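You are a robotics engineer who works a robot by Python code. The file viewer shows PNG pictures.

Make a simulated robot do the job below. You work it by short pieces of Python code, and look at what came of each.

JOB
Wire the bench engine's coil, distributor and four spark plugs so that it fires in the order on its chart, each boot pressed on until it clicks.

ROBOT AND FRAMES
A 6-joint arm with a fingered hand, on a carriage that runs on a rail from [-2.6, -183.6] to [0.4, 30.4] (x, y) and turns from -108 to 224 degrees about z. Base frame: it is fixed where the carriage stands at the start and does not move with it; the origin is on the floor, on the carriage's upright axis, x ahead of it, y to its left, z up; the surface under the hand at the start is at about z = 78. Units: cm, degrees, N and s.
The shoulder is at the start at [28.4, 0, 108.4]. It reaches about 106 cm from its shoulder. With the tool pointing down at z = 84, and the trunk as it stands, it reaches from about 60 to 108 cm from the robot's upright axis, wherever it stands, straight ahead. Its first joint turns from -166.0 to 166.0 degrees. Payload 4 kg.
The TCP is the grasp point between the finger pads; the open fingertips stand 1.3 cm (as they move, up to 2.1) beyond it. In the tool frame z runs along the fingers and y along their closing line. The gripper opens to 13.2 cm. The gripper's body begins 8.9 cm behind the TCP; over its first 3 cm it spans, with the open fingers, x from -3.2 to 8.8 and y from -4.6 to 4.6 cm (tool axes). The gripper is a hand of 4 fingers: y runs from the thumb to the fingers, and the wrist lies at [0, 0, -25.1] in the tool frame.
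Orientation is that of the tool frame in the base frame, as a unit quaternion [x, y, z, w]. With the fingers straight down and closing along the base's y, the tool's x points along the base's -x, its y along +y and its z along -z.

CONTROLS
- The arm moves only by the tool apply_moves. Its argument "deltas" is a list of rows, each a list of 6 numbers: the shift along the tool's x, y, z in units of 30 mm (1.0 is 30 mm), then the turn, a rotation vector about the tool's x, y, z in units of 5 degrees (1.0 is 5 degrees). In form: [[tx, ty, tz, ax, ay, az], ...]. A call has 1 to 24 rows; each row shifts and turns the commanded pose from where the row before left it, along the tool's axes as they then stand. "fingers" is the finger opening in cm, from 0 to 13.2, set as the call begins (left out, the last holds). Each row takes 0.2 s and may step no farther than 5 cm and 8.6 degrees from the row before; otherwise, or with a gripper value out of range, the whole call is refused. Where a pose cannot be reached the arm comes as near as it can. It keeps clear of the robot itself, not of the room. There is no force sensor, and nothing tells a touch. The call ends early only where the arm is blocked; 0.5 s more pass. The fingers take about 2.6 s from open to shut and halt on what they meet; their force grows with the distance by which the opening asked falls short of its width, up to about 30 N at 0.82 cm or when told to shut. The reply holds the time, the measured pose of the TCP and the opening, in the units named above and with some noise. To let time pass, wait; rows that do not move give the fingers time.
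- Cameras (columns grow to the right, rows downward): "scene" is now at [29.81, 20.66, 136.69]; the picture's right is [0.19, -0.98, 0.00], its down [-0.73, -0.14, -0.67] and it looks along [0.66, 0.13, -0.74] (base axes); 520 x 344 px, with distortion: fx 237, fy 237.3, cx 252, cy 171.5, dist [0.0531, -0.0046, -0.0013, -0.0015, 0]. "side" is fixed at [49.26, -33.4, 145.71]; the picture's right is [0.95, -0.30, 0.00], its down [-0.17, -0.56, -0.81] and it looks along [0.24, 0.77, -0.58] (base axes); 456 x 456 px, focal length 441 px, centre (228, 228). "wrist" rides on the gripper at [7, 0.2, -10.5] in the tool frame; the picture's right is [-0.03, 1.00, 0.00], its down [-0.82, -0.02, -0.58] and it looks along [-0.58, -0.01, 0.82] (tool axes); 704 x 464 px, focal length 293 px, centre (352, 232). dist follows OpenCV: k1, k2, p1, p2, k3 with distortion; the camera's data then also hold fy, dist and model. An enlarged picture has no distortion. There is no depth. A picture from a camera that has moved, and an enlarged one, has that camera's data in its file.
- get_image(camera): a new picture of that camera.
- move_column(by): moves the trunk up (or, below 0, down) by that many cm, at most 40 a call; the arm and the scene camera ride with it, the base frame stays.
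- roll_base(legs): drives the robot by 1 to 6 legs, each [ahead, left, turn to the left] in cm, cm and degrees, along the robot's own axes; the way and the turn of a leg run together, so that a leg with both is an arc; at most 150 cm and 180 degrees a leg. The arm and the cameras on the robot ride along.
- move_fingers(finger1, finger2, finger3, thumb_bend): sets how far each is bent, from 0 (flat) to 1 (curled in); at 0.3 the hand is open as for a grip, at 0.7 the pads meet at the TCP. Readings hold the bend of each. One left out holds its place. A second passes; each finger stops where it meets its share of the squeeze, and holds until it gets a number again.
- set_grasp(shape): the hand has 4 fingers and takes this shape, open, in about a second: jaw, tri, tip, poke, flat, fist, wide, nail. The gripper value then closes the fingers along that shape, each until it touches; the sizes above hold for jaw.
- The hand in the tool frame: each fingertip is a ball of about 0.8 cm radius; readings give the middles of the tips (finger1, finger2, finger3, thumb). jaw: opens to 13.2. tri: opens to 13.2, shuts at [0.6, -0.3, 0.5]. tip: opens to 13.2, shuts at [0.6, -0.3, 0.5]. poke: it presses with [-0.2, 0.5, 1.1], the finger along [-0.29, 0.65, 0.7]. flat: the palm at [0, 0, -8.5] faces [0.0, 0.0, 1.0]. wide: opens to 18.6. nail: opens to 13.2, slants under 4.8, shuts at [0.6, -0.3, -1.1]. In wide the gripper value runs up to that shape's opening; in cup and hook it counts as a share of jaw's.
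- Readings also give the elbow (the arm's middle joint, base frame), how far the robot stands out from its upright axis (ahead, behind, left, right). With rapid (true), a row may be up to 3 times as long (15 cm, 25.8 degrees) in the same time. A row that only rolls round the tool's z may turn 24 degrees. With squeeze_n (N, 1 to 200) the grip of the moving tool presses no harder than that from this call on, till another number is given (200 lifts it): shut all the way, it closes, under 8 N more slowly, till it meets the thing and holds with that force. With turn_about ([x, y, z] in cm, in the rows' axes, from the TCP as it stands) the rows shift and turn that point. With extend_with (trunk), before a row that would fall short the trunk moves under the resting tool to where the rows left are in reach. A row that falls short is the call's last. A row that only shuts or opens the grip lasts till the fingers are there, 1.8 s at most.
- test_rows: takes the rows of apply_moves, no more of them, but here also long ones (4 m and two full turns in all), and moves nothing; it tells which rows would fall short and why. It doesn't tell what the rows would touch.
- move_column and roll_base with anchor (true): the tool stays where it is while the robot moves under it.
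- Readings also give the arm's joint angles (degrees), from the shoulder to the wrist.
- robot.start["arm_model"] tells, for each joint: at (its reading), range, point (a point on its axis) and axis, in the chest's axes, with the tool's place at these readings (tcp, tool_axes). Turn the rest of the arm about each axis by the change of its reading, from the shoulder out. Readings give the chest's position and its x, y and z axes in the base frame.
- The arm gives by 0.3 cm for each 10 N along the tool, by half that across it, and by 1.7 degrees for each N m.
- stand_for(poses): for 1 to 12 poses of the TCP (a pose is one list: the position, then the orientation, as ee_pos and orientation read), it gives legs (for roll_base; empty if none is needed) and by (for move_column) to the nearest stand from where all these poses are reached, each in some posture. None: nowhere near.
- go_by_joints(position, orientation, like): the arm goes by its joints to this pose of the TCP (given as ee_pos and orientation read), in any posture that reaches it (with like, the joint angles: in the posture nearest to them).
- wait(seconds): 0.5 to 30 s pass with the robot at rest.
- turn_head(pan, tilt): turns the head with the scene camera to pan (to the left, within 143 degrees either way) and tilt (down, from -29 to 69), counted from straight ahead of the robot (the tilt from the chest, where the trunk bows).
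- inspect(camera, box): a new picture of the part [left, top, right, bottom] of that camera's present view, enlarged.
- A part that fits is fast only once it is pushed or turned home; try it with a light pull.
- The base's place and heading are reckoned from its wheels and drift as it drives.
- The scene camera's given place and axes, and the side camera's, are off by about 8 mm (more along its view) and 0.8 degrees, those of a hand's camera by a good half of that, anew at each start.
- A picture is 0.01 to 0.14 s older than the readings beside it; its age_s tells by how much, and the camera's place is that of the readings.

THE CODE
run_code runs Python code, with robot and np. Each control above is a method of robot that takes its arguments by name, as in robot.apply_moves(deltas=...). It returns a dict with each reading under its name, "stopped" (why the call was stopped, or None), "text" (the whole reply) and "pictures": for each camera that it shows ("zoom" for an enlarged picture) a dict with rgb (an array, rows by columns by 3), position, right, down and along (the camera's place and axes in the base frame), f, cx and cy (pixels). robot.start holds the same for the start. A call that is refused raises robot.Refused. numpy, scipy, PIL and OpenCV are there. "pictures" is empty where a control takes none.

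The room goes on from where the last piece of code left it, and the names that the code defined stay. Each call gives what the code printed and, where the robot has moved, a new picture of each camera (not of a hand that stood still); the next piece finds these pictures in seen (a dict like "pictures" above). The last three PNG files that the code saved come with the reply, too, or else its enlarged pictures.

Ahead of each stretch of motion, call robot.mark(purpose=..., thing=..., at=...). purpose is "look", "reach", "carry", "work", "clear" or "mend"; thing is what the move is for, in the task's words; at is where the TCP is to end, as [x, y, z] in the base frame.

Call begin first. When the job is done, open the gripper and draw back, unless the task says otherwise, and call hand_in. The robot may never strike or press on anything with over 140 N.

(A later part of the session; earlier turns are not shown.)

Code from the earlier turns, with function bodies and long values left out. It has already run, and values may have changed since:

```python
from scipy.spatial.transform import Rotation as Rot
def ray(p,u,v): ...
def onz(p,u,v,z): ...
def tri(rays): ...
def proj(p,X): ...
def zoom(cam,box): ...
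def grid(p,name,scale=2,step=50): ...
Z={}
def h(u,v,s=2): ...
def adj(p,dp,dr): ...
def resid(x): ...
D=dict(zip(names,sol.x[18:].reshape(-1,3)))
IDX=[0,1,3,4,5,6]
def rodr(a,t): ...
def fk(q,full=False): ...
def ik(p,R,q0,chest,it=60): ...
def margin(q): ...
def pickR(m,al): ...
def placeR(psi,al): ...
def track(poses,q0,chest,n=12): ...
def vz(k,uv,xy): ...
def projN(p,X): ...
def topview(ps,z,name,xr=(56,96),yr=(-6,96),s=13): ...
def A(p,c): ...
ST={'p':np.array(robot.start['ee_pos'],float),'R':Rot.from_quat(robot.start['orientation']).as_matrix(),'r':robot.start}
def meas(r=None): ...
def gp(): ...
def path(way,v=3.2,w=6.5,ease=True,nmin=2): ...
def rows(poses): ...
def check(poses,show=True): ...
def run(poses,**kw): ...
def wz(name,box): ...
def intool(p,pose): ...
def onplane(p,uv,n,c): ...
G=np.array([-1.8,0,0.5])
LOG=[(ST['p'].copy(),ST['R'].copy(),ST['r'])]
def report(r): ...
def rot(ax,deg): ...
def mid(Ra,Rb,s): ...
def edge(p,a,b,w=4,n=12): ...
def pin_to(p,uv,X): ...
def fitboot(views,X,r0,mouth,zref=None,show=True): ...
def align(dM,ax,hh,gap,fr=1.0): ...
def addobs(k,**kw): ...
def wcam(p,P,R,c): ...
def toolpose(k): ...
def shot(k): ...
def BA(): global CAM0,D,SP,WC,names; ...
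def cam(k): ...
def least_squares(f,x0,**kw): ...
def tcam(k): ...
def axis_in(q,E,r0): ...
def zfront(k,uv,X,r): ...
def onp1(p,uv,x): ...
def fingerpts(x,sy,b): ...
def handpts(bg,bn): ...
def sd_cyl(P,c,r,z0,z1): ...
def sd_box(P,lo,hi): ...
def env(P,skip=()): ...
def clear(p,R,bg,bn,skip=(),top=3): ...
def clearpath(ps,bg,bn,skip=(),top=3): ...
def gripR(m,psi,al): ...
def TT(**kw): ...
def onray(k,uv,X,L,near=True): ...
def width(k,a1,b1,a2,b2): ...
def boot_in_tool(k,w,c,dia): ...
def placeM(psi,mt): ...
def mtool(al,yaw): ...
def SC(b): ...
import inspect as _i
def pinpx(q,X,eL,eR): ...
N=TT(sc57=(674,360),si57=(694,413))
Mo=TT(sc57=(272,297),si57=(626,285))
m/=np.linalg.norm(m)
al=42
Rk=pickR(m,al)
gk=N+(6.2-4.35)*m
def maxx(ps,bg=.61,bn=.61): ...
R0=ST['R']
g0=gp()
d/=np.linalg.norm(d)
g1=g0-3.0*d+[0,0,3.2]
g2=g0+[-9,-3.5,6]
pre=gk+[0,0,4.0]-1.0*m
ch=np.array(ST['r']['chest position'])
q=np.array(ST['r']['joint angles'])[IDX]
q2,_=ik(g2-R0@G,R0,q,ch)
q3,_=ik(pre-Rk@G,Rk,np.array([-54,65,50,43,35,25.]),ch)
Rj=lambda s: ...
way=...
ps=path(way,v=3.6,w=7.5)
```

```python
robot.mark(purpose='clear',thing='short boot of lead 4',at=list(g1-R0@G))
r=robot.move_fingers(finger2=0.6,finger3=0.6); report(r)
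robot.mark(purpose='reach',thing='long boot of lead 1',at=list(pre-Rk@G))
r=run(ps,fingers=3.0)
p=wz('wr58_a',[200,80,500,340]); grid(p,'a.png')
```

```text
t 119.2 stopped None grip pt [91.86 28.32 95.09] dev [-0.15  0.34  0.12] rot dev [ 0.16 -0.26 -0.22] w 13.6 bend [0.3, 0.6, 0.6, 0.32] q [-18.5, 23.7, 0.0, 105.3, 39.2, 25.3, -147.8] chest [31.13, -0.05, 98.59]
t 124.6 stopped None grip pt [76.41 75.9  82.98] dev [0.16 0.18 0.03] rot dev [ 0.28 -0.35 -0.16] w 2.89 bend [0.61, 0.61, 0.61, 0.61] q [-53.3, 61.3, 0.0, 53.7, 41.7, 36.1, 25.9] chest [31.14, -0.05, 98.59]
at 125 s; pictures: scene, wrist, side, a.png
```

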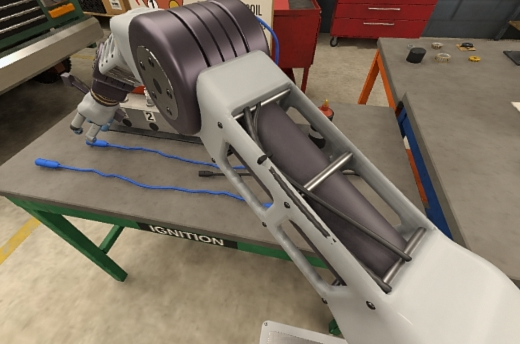

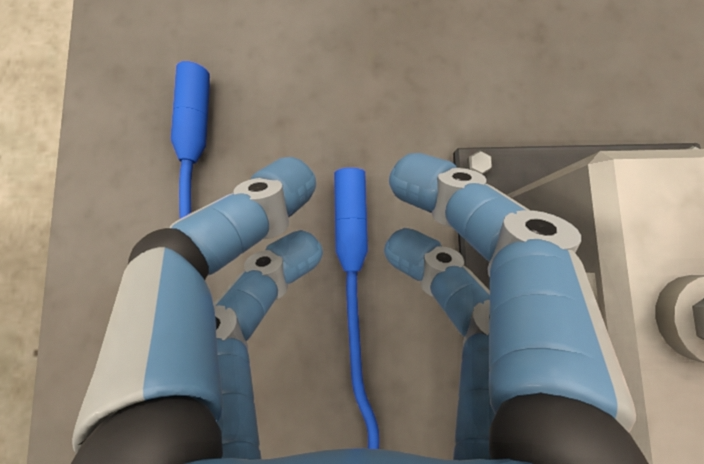

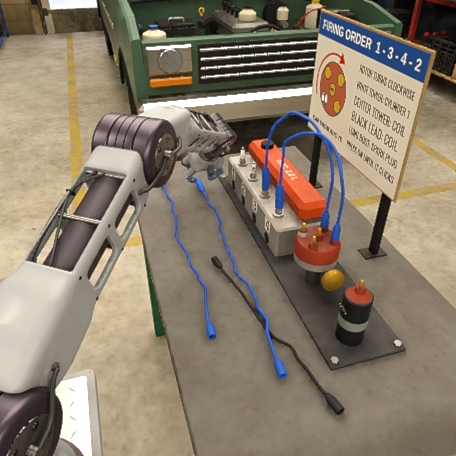

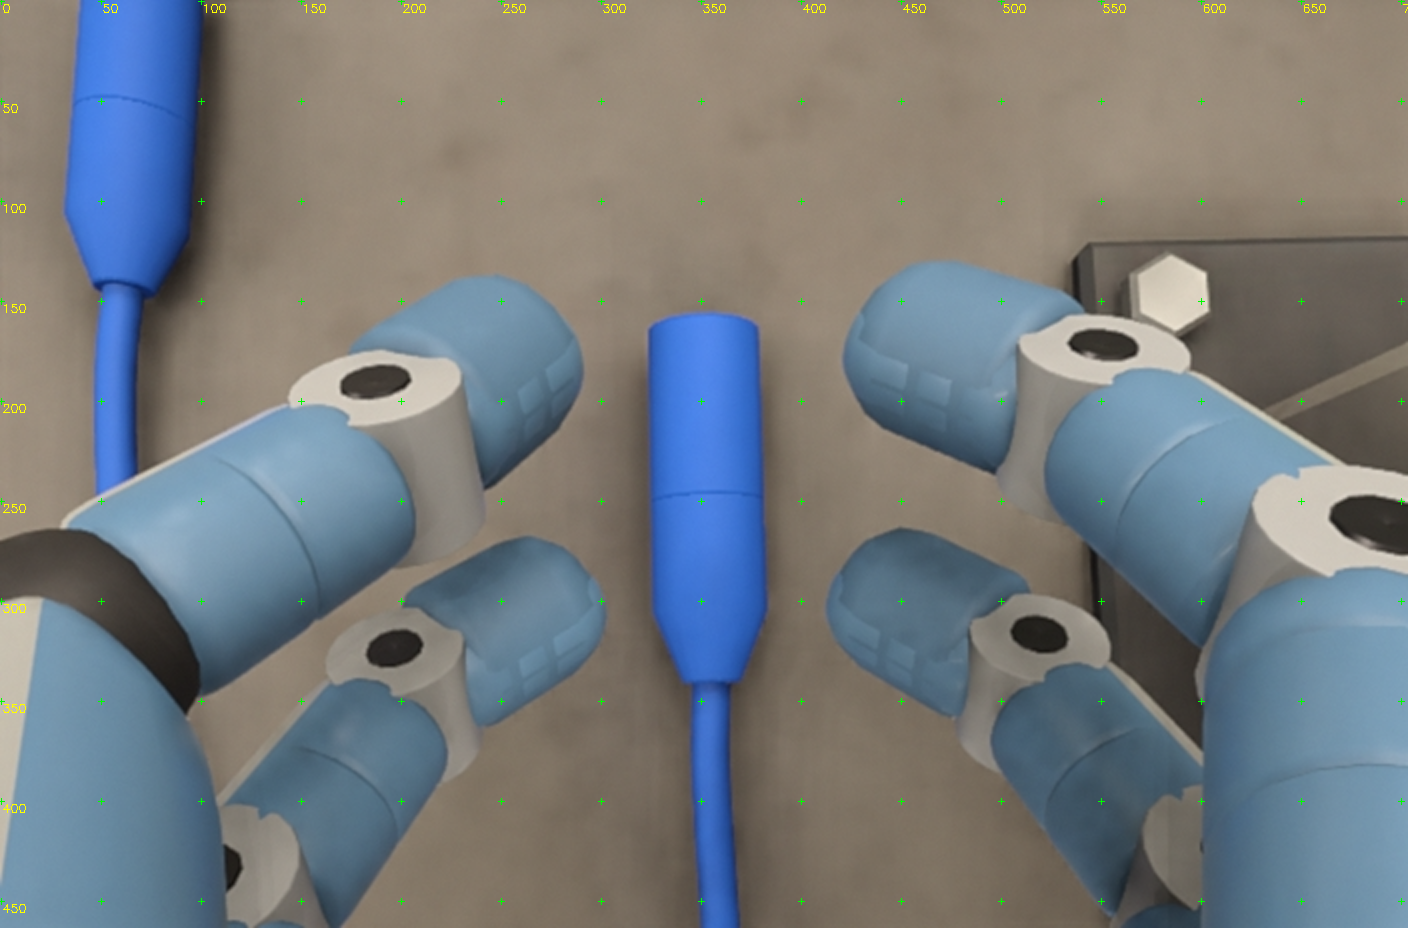

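```python
q=cam('wr58_a'); Nw=onz(q,*h(711,681),79.0); Mw=onz(q,*h(703,329),79.0); print(Nw.round(2),Mw.round(2),np.linalg.norm(Mw-Nw))
Nn=TT(wr58_a=(711,681),sc57=(674,360),si57=(694,413)); Mn=TT(wr58_a=(703,329),sc57=(272,297),si57=(626,285))
print([ (l[2]['t'],(np.array(l[2]['ee_pos'])+Rot.from_quat(l[2]['orientation']).as_matrix()@G).round(2),l[2]['bend']) for l in LOG if l[2]['ee_pos'][2]<82.0])
```

```text
[76.22 74.97 79.  ] [76.3  81.18 79.  ] 6.209649096465028
[76.25 74.94 78.92] [0.04, 0.04, 0.02]
[76.31 81.21 78.88] [0.01, 0.06, 0.06]
[(5.8, array([78.69, 57.88, 79.31]), [0.62, 0.62, 0.62, 0.62]), (6.7, array([78.7 , 57.88, 79.28]), [0.62, 0.68, 0.65, 0.62]), (37.8, array([81.43, 24.81, 81.18]), [0.61, 0.61, 0.61, 0.61]), (38.7, array([81.41, 24.81, 81.16]), [0.61, 0.7, 0.69, 0.61]), (56.9, array([66.81, 41.52, 79.35]), [0.63, 0.63, 0.65, 0.64]), (57.8, array([66.97, 41.56, 79.26]), [0.63, 0.71, 0.68, 0.64]), (61.6, array([68.99, 30.88, 79.45]), [0.63, 0.72, 0.67, 0.64]), (62.6, array([68.98, 30.89, 79.42]), [0.63, 0.63, 0.63, 0.64]), (63.4, array([69.17, 30.77, 78.84]), [0.63, 0.63, 0.63, 0.64]), (64.5, array([69.21, 30.76, 78.85]), [0.63, 0.68, 0.68, 0.64]), (65.7, array([69.22, 30.77, 78.86]), [0.37, 0.67, 0.68, 0.35]), (77.7, array([73.07, 66.99, 79.08]), [0.62, 0.62, 0.62, 0.62]), (78.6, array([73.  , 66.83, 79.  ]), [0.62, 0.66, 0.66, 0.62]), (108.1, array([73.52, 24.55, 81.04]), [0.61, 0.61, 0.61, 0.61]), (109.0, array([73.52, 24.54, 81.  ]), [0.61, 0.69, 0.7, 0.61])]
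at 125 s; pictures: none, as the robot has not moved
```

```python
gk=Mn-4.35*m+0.1*m; gk[2]=78.92; gk=gk-np.array([0.05,0.2,0.06])+[-0.03,0,0]
robot.mark(purpose='reach',thing='long boot of lead 1',at=list(gk-Rk@G))
r=run(path([(gk,Rk)],v=1.6))
r=robot.move_fingers(finger2=0.85,finger3=0.85); report(r)
p=wz('wr59_a',[220,80,480,340]); grid(p,'a.png')
```

```text
t 126.0 stopped None grip pt [76.12 76.96 79.1 ] dev [-0.06  0.18  0.24] rot dev [ 0.38 -0.3  -0.05] w 2.88 bend [0.61, 0.61, 0.61, 0.61] q [-53.9, 65.5, 0.0, 51.1, 43.1, 34.4, 24.5] chest [31.13, -0.06, 98.59]
t 127.1 stopped None grip pt [76.16 76.97 79.08] dev [-0.03  0.19  0.22] rot dev [ 0.31 -0.38 -0.08] w 3.07 bend [0.61, 0.66, 0.65, 0.61] q [-53.9, 65.6, 0.0, 51.1, 43.1, 34.4, 24.4] chest [31.13, -0.06, 98.59]
at 127 s; pictures: scene, wrist, side, a.png
```

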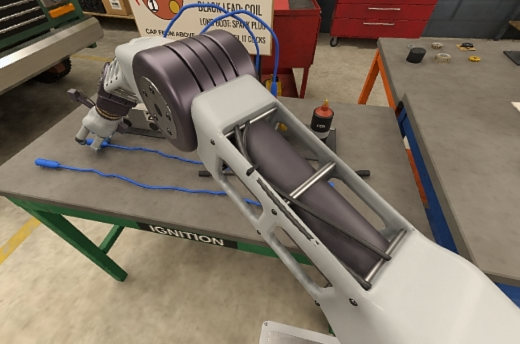

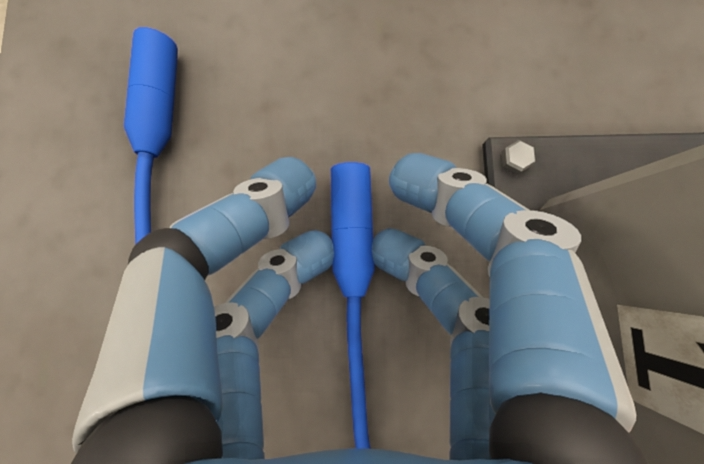

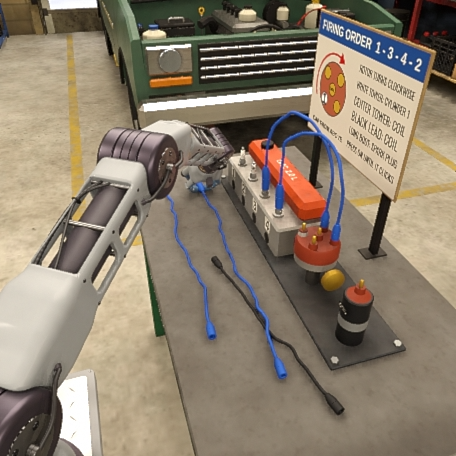

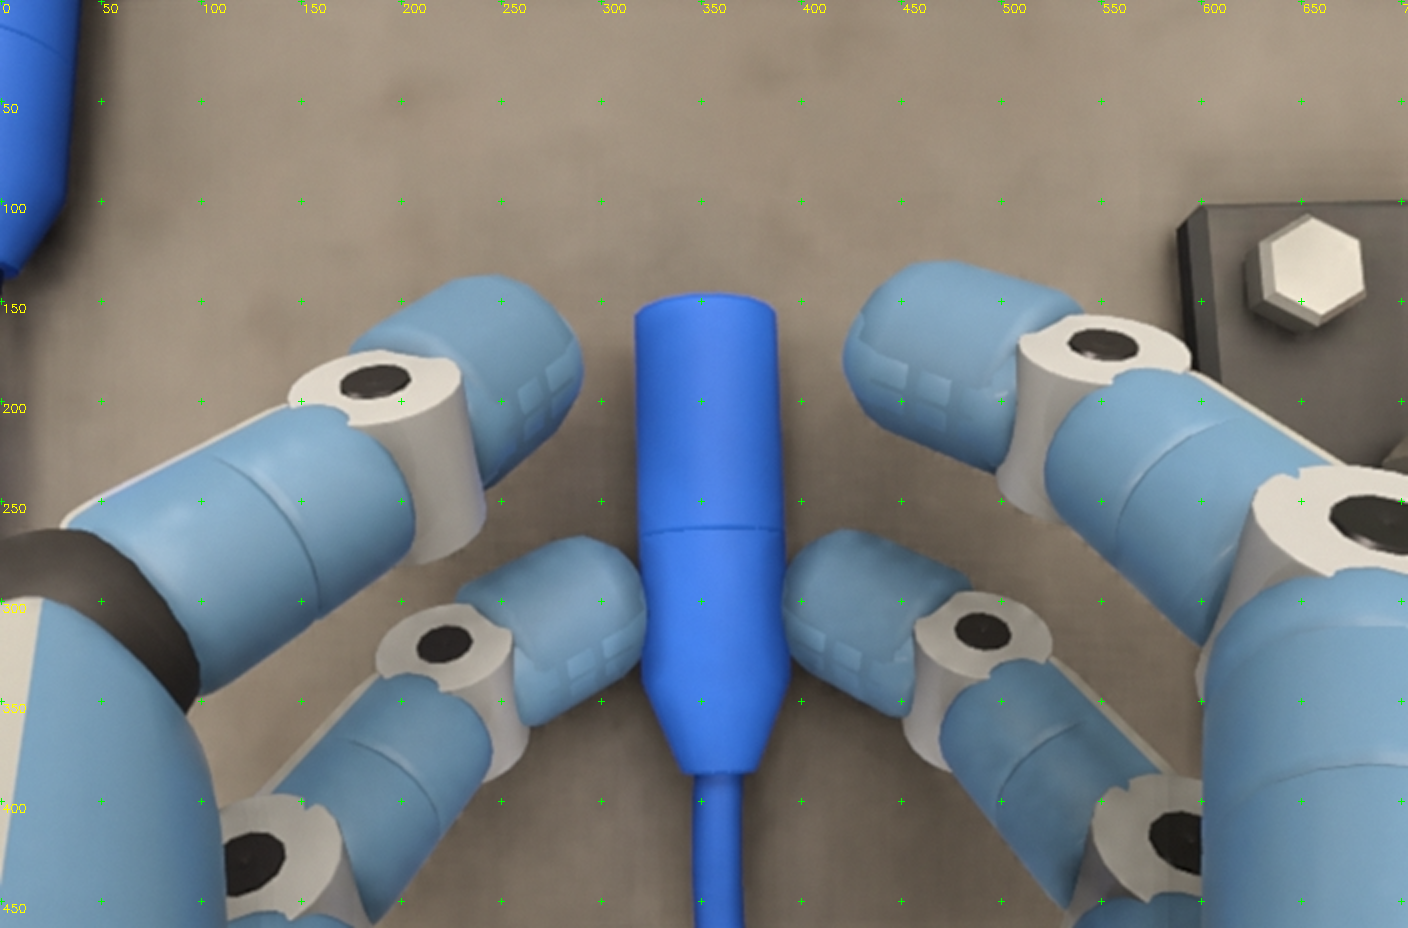

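```python
Rp=placeR(30,42); g0=gp(); X=D['P1']
gh=X+[0,0,1.6+4.25]-np.array([-0.05,0.2,0.1])
way=[(g0+[0,-0.5,4],mid(Rk,Rp,0.06)),(np.array([77,73.5,92]),mid(Rk,Rp,0.45)),(np.array([80.5,72.5,98.8]),mid(Rk,Rp,0.85)),(gh+[-1.8,-0.2,1.0],Rp),(gh,Rp)]
ps=path(way,v=2.6,w=6.5); o=check(ps); print(o[:,:6].round()); print(clearpath(ps,0.66,0.61,top=4))
for p_,R_ in ps[::2]:
    mt=R_@(Rk.T@m); print((p_+R_@G).round(1),'mouth',(p_+R_@G+4.3*mt).round(1))
```

```text
n 25 end q [-58.  54.  52. -37.  36. -39.] err 0.0 max dq 5.2 margin 43.0 min|J5| 36.0
[[-54.  65.  51.  41.  36.  25.]
 [-54.  64.  50.  37.  38.  26.]
 [-54.  62.  49.  31.  40.  26.]
 [-55.  62.  47.  26.  43.  25.]
 [-56.  61.  46.  22.  45.  23.]
 [-56.  60.  45.  18.  47.  21.]
 [-57.  59.  45.  14.  48.  19.]
 [-57.  59.  45.  11.  49.  16.]
 [-58.  58.  45.   7.  50.  13.]
 [-59.  57.  45.   4.  51.  10.]
 [-59.  57.  45.   0.  51.   7.]
 [-60.  56.  45.  -3.  52.   4.]
 [-60.  55.  46.  -7.  52.   0.]
 [-61.  54.  46. -10.  52.  -3.]
 [-61.  53.  47. -13.  51.  -7.]
 [-62.  53.  49. -16.  51. -10.]
 [-62.  52.  50. -20.  49. -13.]
 [-62.  51.  51. -23.  48. -17.]
 [-62.  50.  53. -26.  46. -20.]
 [-62.  50.  55. -30.  43. -23.]
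 [-62.  50.  56. -33.  41. -26.]
 [-61.  50.  56. -36.  39. -30.]
 [-60.  51.  56. -38.  36. -35.]
 [-59.  53.  53. -38.  36. -38.]
 [-58.  54.  52. -37.  36. -39.]]
[((1.0, 0), ('grip', 'table')), ((2.82, 0), ('free', 'block')), ((2.91, 0), ('grip', 'plate')), ((3.04, 0), ('grip', 'block'))]
[76.2 76.7 79.8] mouth [76.1 81.  79.8]
[76.2 76.1 83.6] mouth [75.7 80.4 83.2]
[76.3 75.4 86.3] mouth [75.3 79.5 85.5]
[76.4 74.7 88.4] mouth [75.  78.5 87.1]
[76.7 74.  90.2] mouth [75.  77.5 88.3]
[77.  73.5 91.9] mouth [75.1 76.6 89.5]
[77.4 73.2 93.8] mouth [75.5 75.7 90.9]
[78.  72.9 95.8] mouth [76.2 74.9 92.5]
[78.8 72.6 97.6] mouth [77.2 74.1 93.8]
[79.9 72.5 98.6] mouth [78.7 73.5 94.6]
[81.7 72.5 98.9] mouth [81.1 73.  94.6]
[85.4 72.6 98.9] mouth [85.4 72.7 94.6]
[87.7 72.9 97.9] mouth [87.7 72.9 93.6]
at 127 s; pictures: none, as the robot has not moved
```

```python
robot.mark(purpose='carry',thing='long boot of lead 1',at=list(gh-Rp@G))
ps=path(way,v=2.8,w=6.9); print(len(ps))
r=run(ps)
p=wz('wr60_a',[250,85,460,305]); grid(p,'a.png')
Z['si60']=zoom('side',[218,122,268,172]); grid(Z['si60'],'b.png')
Z['sc60']=zoom('scene',[92,62,146,102]); grid(Z['sc60'],'c.png')
```

```text
24
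t 132.4 stopped None grip pt [87.45 72.86 97.91] dev [-0.22  0.   -0.01] rot dev [ 0.25 -0.18 -0.23] w 3.1 bend [0.61, 0.67, 0.68, 0.61] q [-58.3, 53.6, 0.0, 53.0, -38.3, 34.9, -37.1] chest [31.13, -0.05, 98.59]
at 135 s; pictures: scene, wrist, side, a.png, b.png, c.png
```

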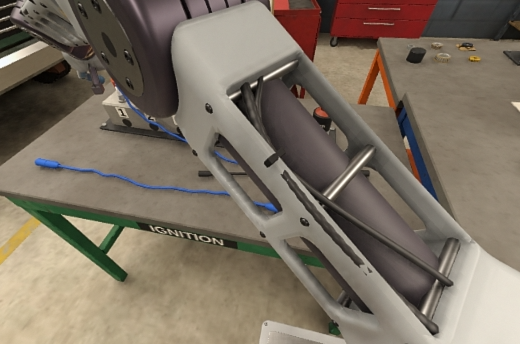

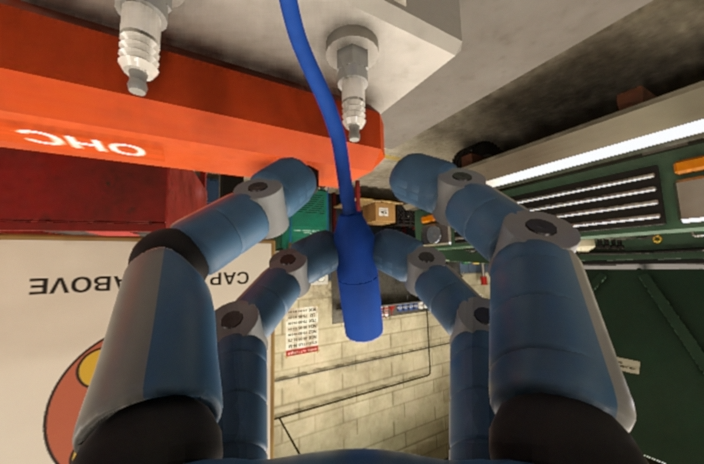

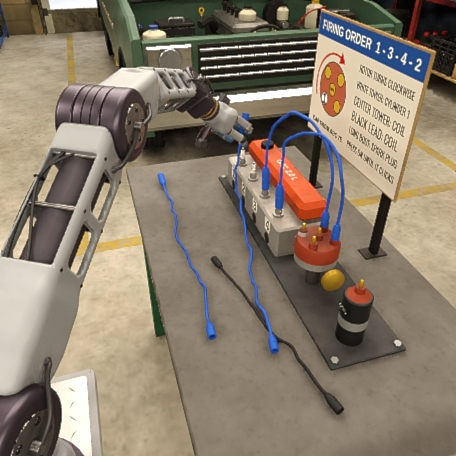

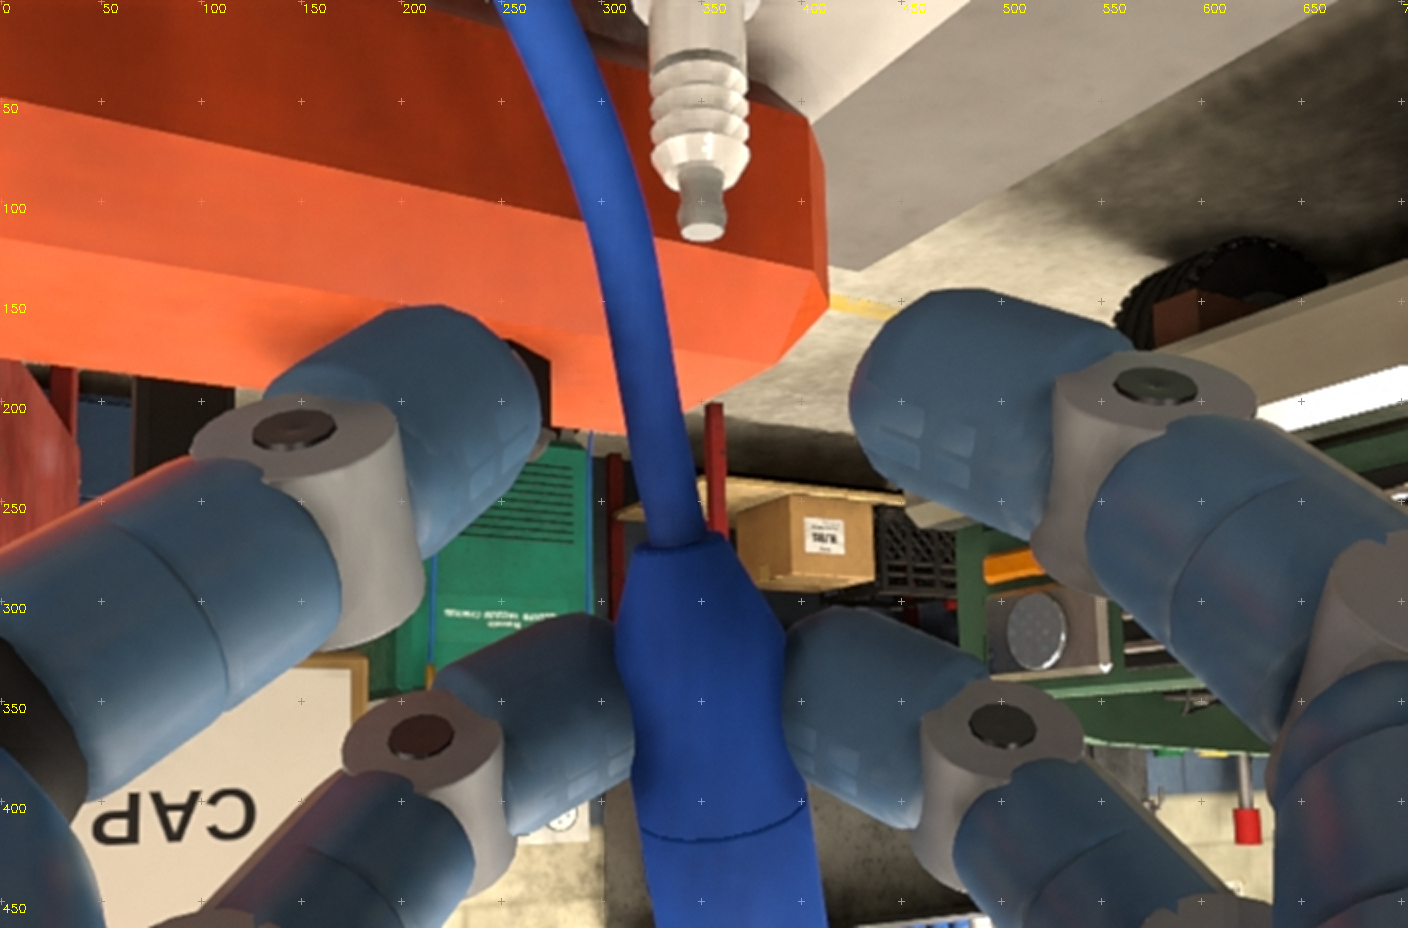

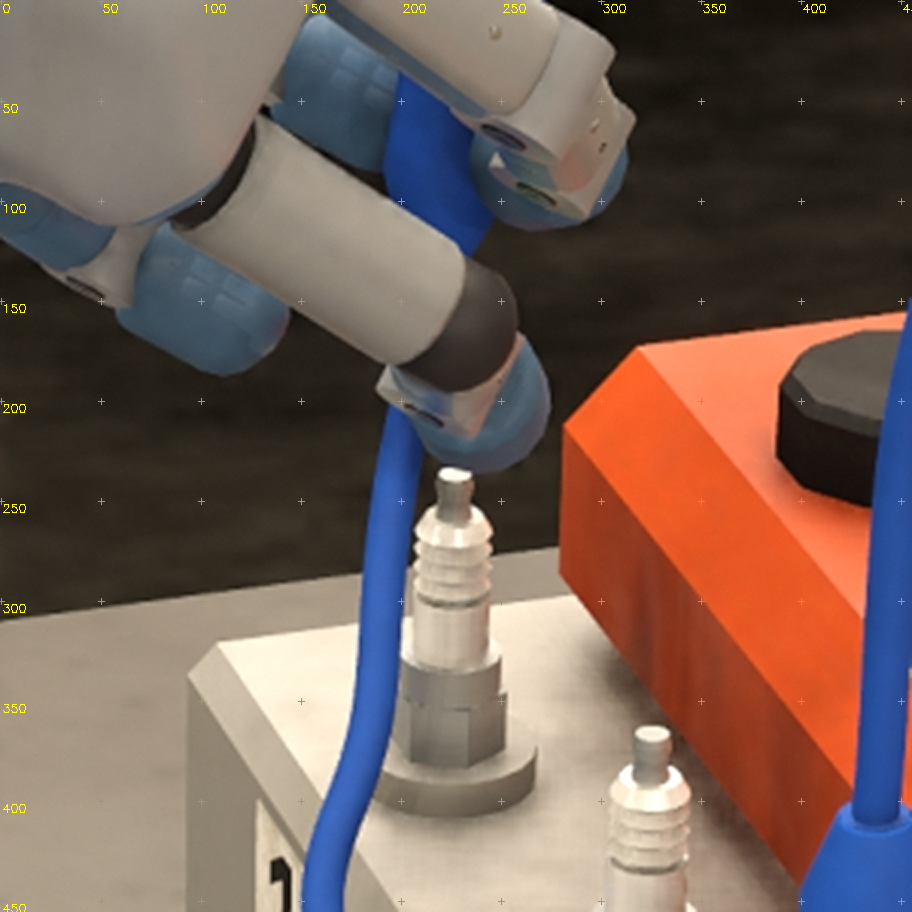

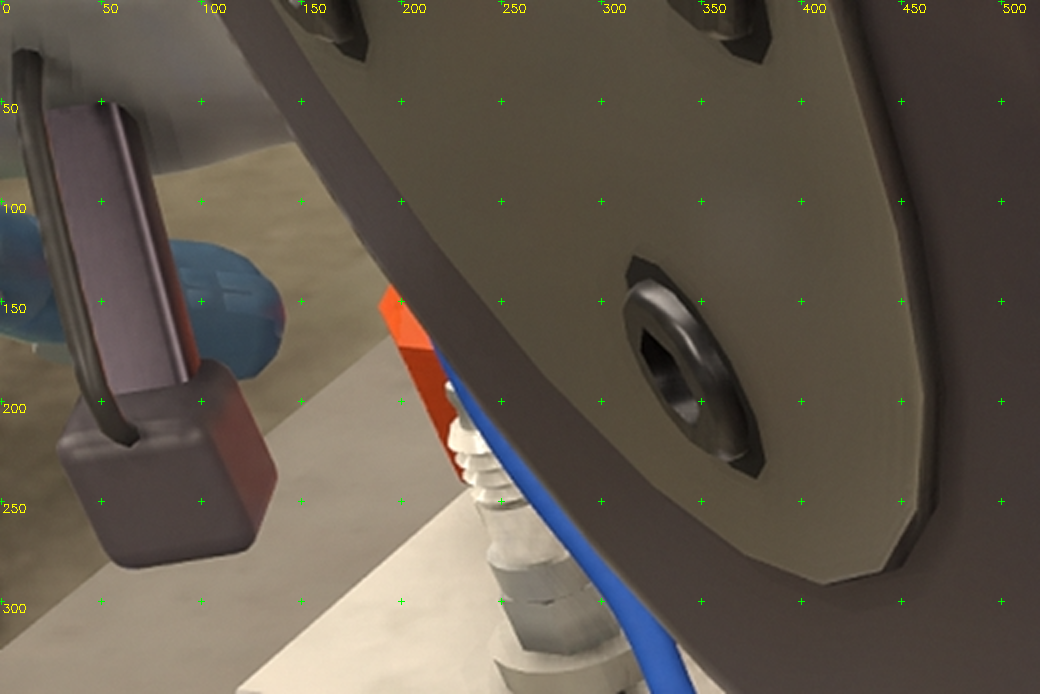

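```python
import linecache
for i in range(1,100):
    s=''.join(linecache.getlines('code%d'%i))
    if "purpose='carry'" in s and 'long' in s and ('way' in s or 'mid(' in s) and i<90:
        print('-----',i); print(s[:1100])
def pa(R): return round(np.degrees(np.arctan2(R[1,2],R[0,2]))),round(np.degrees(-np.arcsin(R[2,2]))),round(np.degrees(np.arcsin(R[2,1])))
for l in LOG:
    if l[2]['t']<24 or 76<l[2]['t']<92: print(l[2]['t'],(l[0]+l[1]@G).round(1),pa(l[1]),l[2]['bend'])
p=wz('wr60_b',[260,170,470,360]); grid(p,'a.png')
Z['si60b']=zoom('side',[218,100,268,150]); grid(Z['si60b'],'b.png')
Z['si60c']=zoom('side',[170,130,370,430]); grid(Z['si60c'],'c.png')
```

```text
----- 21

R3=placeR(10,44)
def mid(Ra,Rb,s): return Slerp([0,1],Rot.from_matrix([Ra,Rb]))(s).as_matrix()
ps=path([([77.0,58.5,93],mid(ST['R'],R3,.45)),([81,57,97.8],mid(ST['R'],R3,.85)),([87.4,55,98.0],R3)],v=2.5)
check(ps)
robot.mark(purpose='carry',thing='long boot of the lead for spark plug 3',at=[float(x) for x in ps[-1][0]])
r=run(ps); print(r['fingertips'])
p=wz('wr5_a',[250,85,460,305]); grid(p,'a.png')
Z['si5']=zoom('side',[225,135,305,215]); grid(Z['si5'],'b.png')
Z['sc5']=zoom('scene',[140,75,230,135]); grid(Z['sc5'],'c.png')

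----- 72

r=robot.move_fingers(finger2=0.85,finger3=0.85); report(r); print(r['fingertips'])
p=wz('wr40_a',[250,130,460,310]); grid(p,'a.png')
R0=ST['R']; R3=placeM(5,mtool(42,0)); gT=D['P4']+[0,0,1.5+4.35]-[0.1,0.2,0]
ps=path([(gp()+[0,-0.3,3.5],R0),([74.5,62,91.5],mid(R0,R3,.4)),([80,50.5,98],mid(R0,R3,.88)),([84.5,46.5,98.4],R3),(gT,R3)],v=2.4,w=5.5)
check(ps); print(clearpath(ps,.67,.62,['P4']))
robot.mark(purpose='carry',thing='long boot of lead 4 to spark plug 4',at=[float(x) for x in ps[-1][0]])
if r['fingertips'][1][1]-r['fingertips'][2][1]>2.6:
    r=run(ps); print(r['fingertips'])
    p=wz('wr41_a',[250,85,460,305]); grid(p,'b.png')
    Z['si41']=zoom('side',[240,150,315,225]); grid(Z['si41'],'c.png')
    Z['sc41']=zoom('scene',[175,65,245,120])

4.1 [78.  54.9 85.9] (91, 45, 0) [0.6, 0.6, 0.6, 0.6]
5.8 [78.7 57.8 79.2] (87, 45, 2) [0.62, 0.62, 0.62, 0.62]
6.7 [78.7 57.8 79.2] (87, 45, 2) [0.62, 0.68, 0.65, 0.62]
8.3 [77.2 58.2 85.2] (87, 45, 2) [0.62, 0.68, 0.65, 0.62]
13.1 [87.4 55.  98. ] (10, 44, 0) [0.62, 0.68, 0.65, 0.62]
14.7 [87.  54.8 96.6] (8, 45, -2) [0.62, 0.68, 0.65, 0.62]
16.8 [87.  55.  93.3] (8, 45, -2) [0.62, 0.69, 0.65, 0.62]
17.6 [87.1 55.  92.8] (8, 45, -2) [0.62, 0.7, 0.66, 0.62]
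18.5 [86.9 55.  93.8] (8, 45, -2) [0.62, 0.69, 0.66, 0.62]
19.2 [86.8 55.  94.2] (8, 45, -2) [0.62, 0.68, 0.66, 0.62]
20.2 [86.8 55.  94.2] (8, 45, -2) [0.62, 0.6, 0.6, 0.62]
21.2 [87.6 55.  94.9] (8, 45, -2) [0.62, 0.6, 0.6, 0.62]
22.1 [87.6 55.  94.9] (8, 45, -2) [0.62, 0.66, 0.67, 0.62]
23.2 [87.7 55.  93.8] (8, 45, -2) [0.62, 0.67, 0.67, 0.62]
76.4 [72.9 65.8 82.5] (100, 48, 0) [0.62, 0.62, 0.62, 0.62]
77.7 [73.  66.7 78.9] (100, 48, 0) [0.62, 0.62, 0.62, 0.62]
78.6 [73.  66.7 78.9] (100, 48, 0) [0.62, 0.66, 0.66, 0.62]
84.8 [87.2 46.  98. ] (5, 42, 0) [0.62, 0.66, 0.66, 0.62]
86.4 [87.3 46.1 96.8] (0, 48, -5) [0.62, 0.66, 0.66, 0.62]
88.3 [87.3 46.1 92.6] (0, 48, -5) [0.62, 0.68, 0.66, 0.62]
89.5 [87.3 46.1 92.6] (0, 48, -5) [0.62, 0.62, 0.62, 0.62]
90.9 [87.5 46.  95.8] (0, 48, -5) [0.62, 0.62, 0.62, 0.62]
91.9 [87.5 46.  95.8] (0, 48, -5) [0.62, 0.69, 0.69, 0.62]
at 141 s; pictures: a.png, b.png, c.png
```

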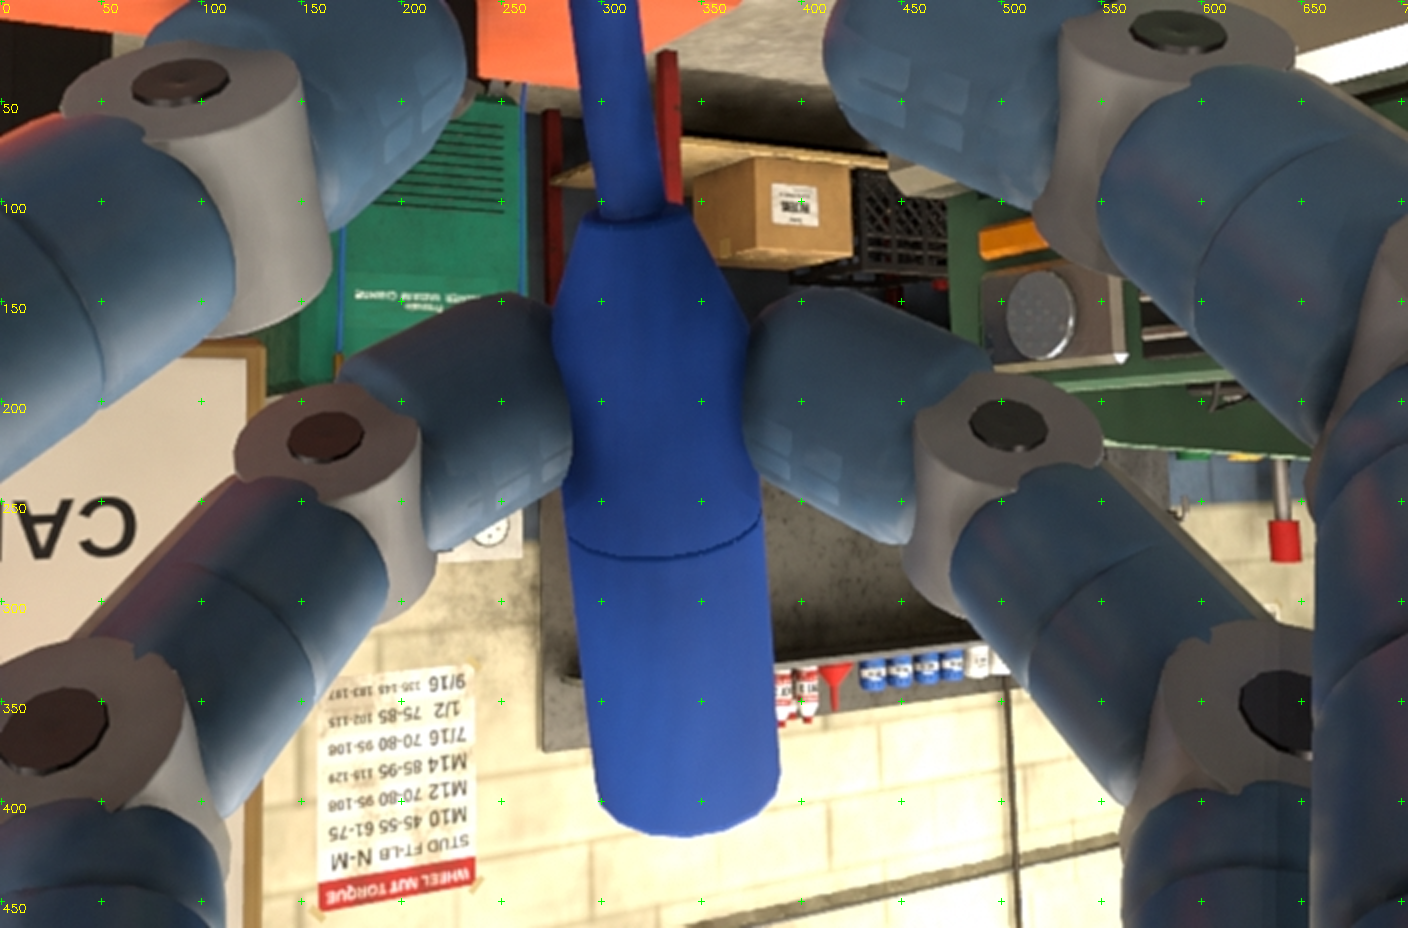

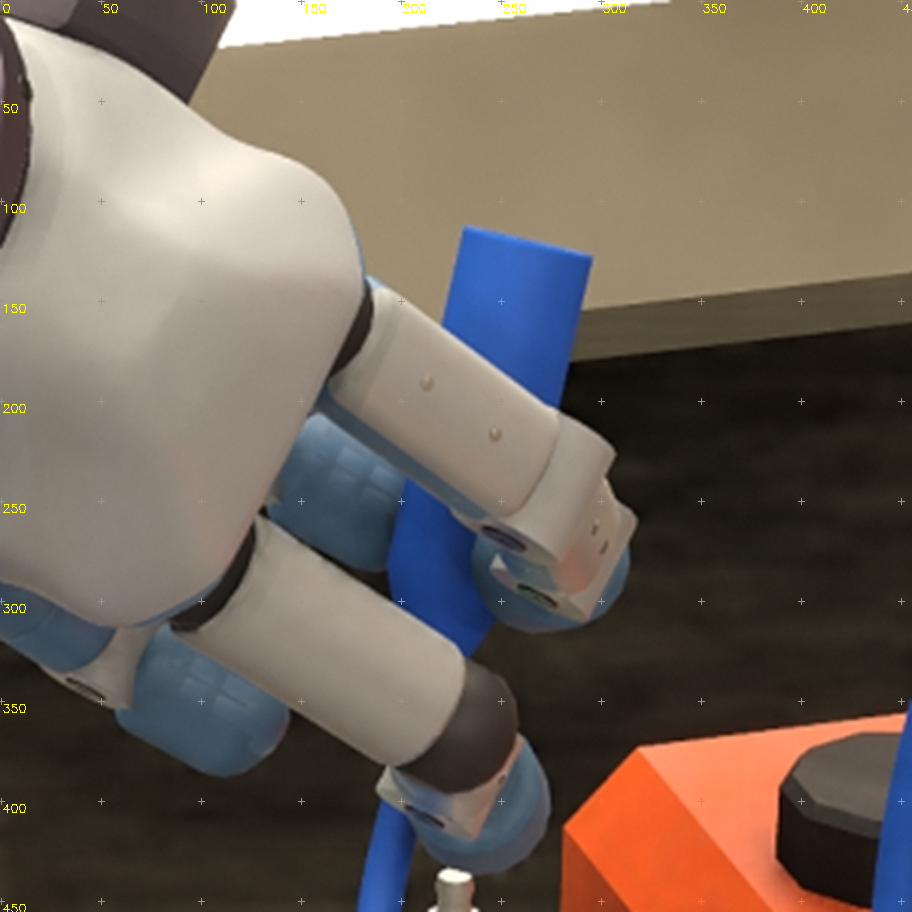

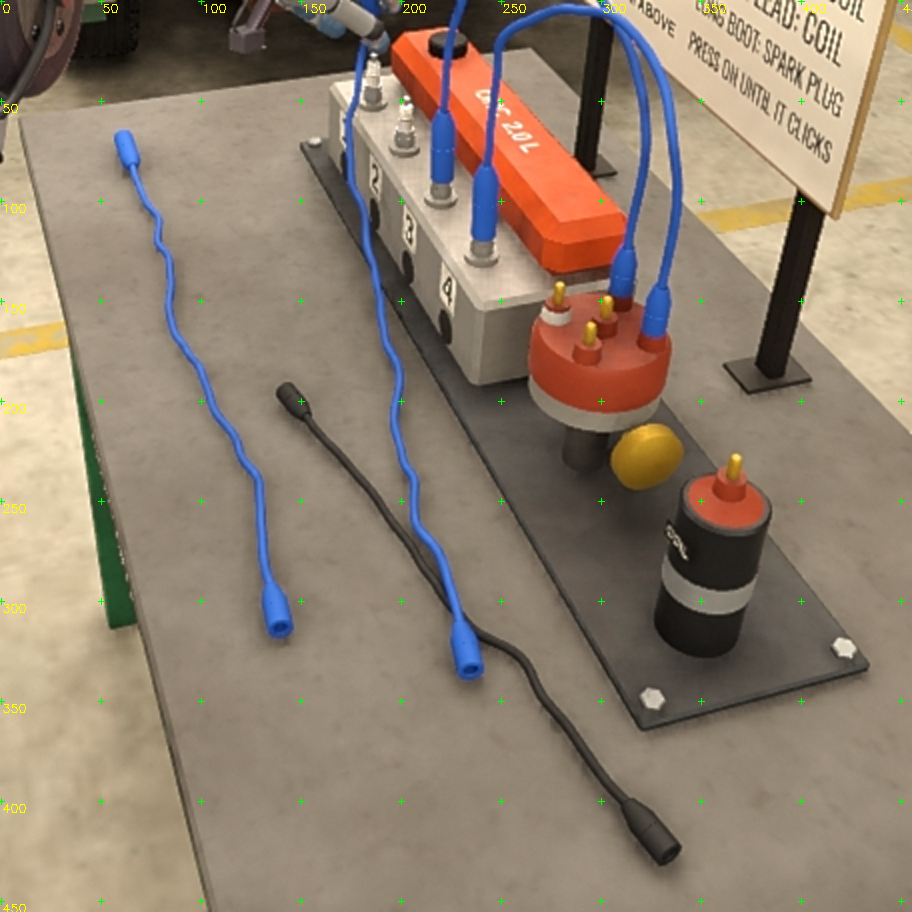

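```python
Mo=TT(wr60_b=(688,790),si60b=(528,242)); P_,R_=meas(); print('mouth in tool',(R_.T@(Mo-P_)).round(2))
Nn=TT(wr60_b=(632,215),si60b=(440,640)); print('neck in tool',(R_.T@(Nn-P_)).round(2))
way=[(np.array([80.5,72.3,96.0]),placeR(45,46)),(np.array([76.3,72.5,88.5]),placeR(72,56)),(np.array([75.2,73.0,83.0]),placeR(85,62)),(np.array([75.0,73.3,80.7]),placeR(87,63))]
ps=path(way,v=2.4,w=5.5); o=check(ps); print(o[:,:7].round(1)); print(clearpath(ps,0.67,0.61,top=4))
```

```text
[ 88.74  73.81 101.9 ] [0.11, 0.11]
mouth in tool [-5.84  0.2  -0.97]
[87.13 72.52 96.23] [0.06, 0.06]
neck in tool [-0.25 -0.13  1.28]
n 14 end q [ -54.   60.   57.   22.   42. -136.] err 0.0 max dq 13.4 margin 36.0 min|J5| 23.0
[[ -58.3   52.5   54.9  -36.6   33.8  -39.6    0. ]
 [ -58.6   50.    59.9  -35.    30.7  -42.3    0. ]
 [ -58.9   47.3   65.5  -31.2   26.9  -48.     0. ]
 [ -58.7   45.7   69.   -24.8   24.   -56.9    0. ]
 [ -58.1   45.4   70.3  -15.5   23.1  -69.6    0. ]
 [ -57.5   45.6   70.8   -5.7   23.3  -82.9    0. ]
 [ -56.8   46.4   70.7    3.4   24.5  -95.7    0. ]
 [ -56.    47.6   69.9   11.    26.5 -107.2    0. ]
 [ -55.3   49.3   68.5   16.8   29.3 -116.9    0. ]
 [ -54.8   51.3   66.4   19.9   32.8 -124.1    0. ]
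 [ -54.5   54.    63.3   21.1   36.5 -129.5    0. ]
 [ -54.2   57.2   59.4   21.5   40.7 -134.1    0. ]
 [ -54.3   59.1   57.9   21.6   41.4 -135.6    0. ]
 [ -54.3   60.    57.1   21.6   41.7 -136.2    0. ]]
[((0.19, 13), ('free', 'table')), ((1.93, 13), ('grip', 'table')), ((3.34, 13), ('free', 'plate')), ((3.55, 0), ('free', 'P1'))]
at 141 s; pictures: none, as the robot has not moved
```

```python
way[-1]=(np.array([75.0,73.3,80.85]),placeR(87,63))
ps=path(way,v=2.2,w=5.0)
robot.mark(purpose='mend',thing='long boot of lead 1',at=list(ps[-1][0]))
r=run(ps)
p=wz('wr61_a',[220,140,480,400]); grid(p,'a.png')
Z['si61']=zoom('side',[160,140,240,220]); grid(Z['si61'],'b.png')
Z['sc61']=zoom('scene',[70,105,160,170]); grid(Z['sc61'],'c.png')
```

```text
t 144.6 stopped None grip pt [75.05 73.55 80.88] dev [0.05 0.25 0.03] rot dev [-0.01 -0.09 -0.1 ] w 3.1 bend [0.61, 0.66, 0.68, 0.61] q [-54.6, 60.0, 0.0, 56.8, 21.2, 41.9, -135.6] chest [31.13, -0.05, 98.59]
at 145 s; pictures: scene, wrist, side, a.png, b.png, c.png
```

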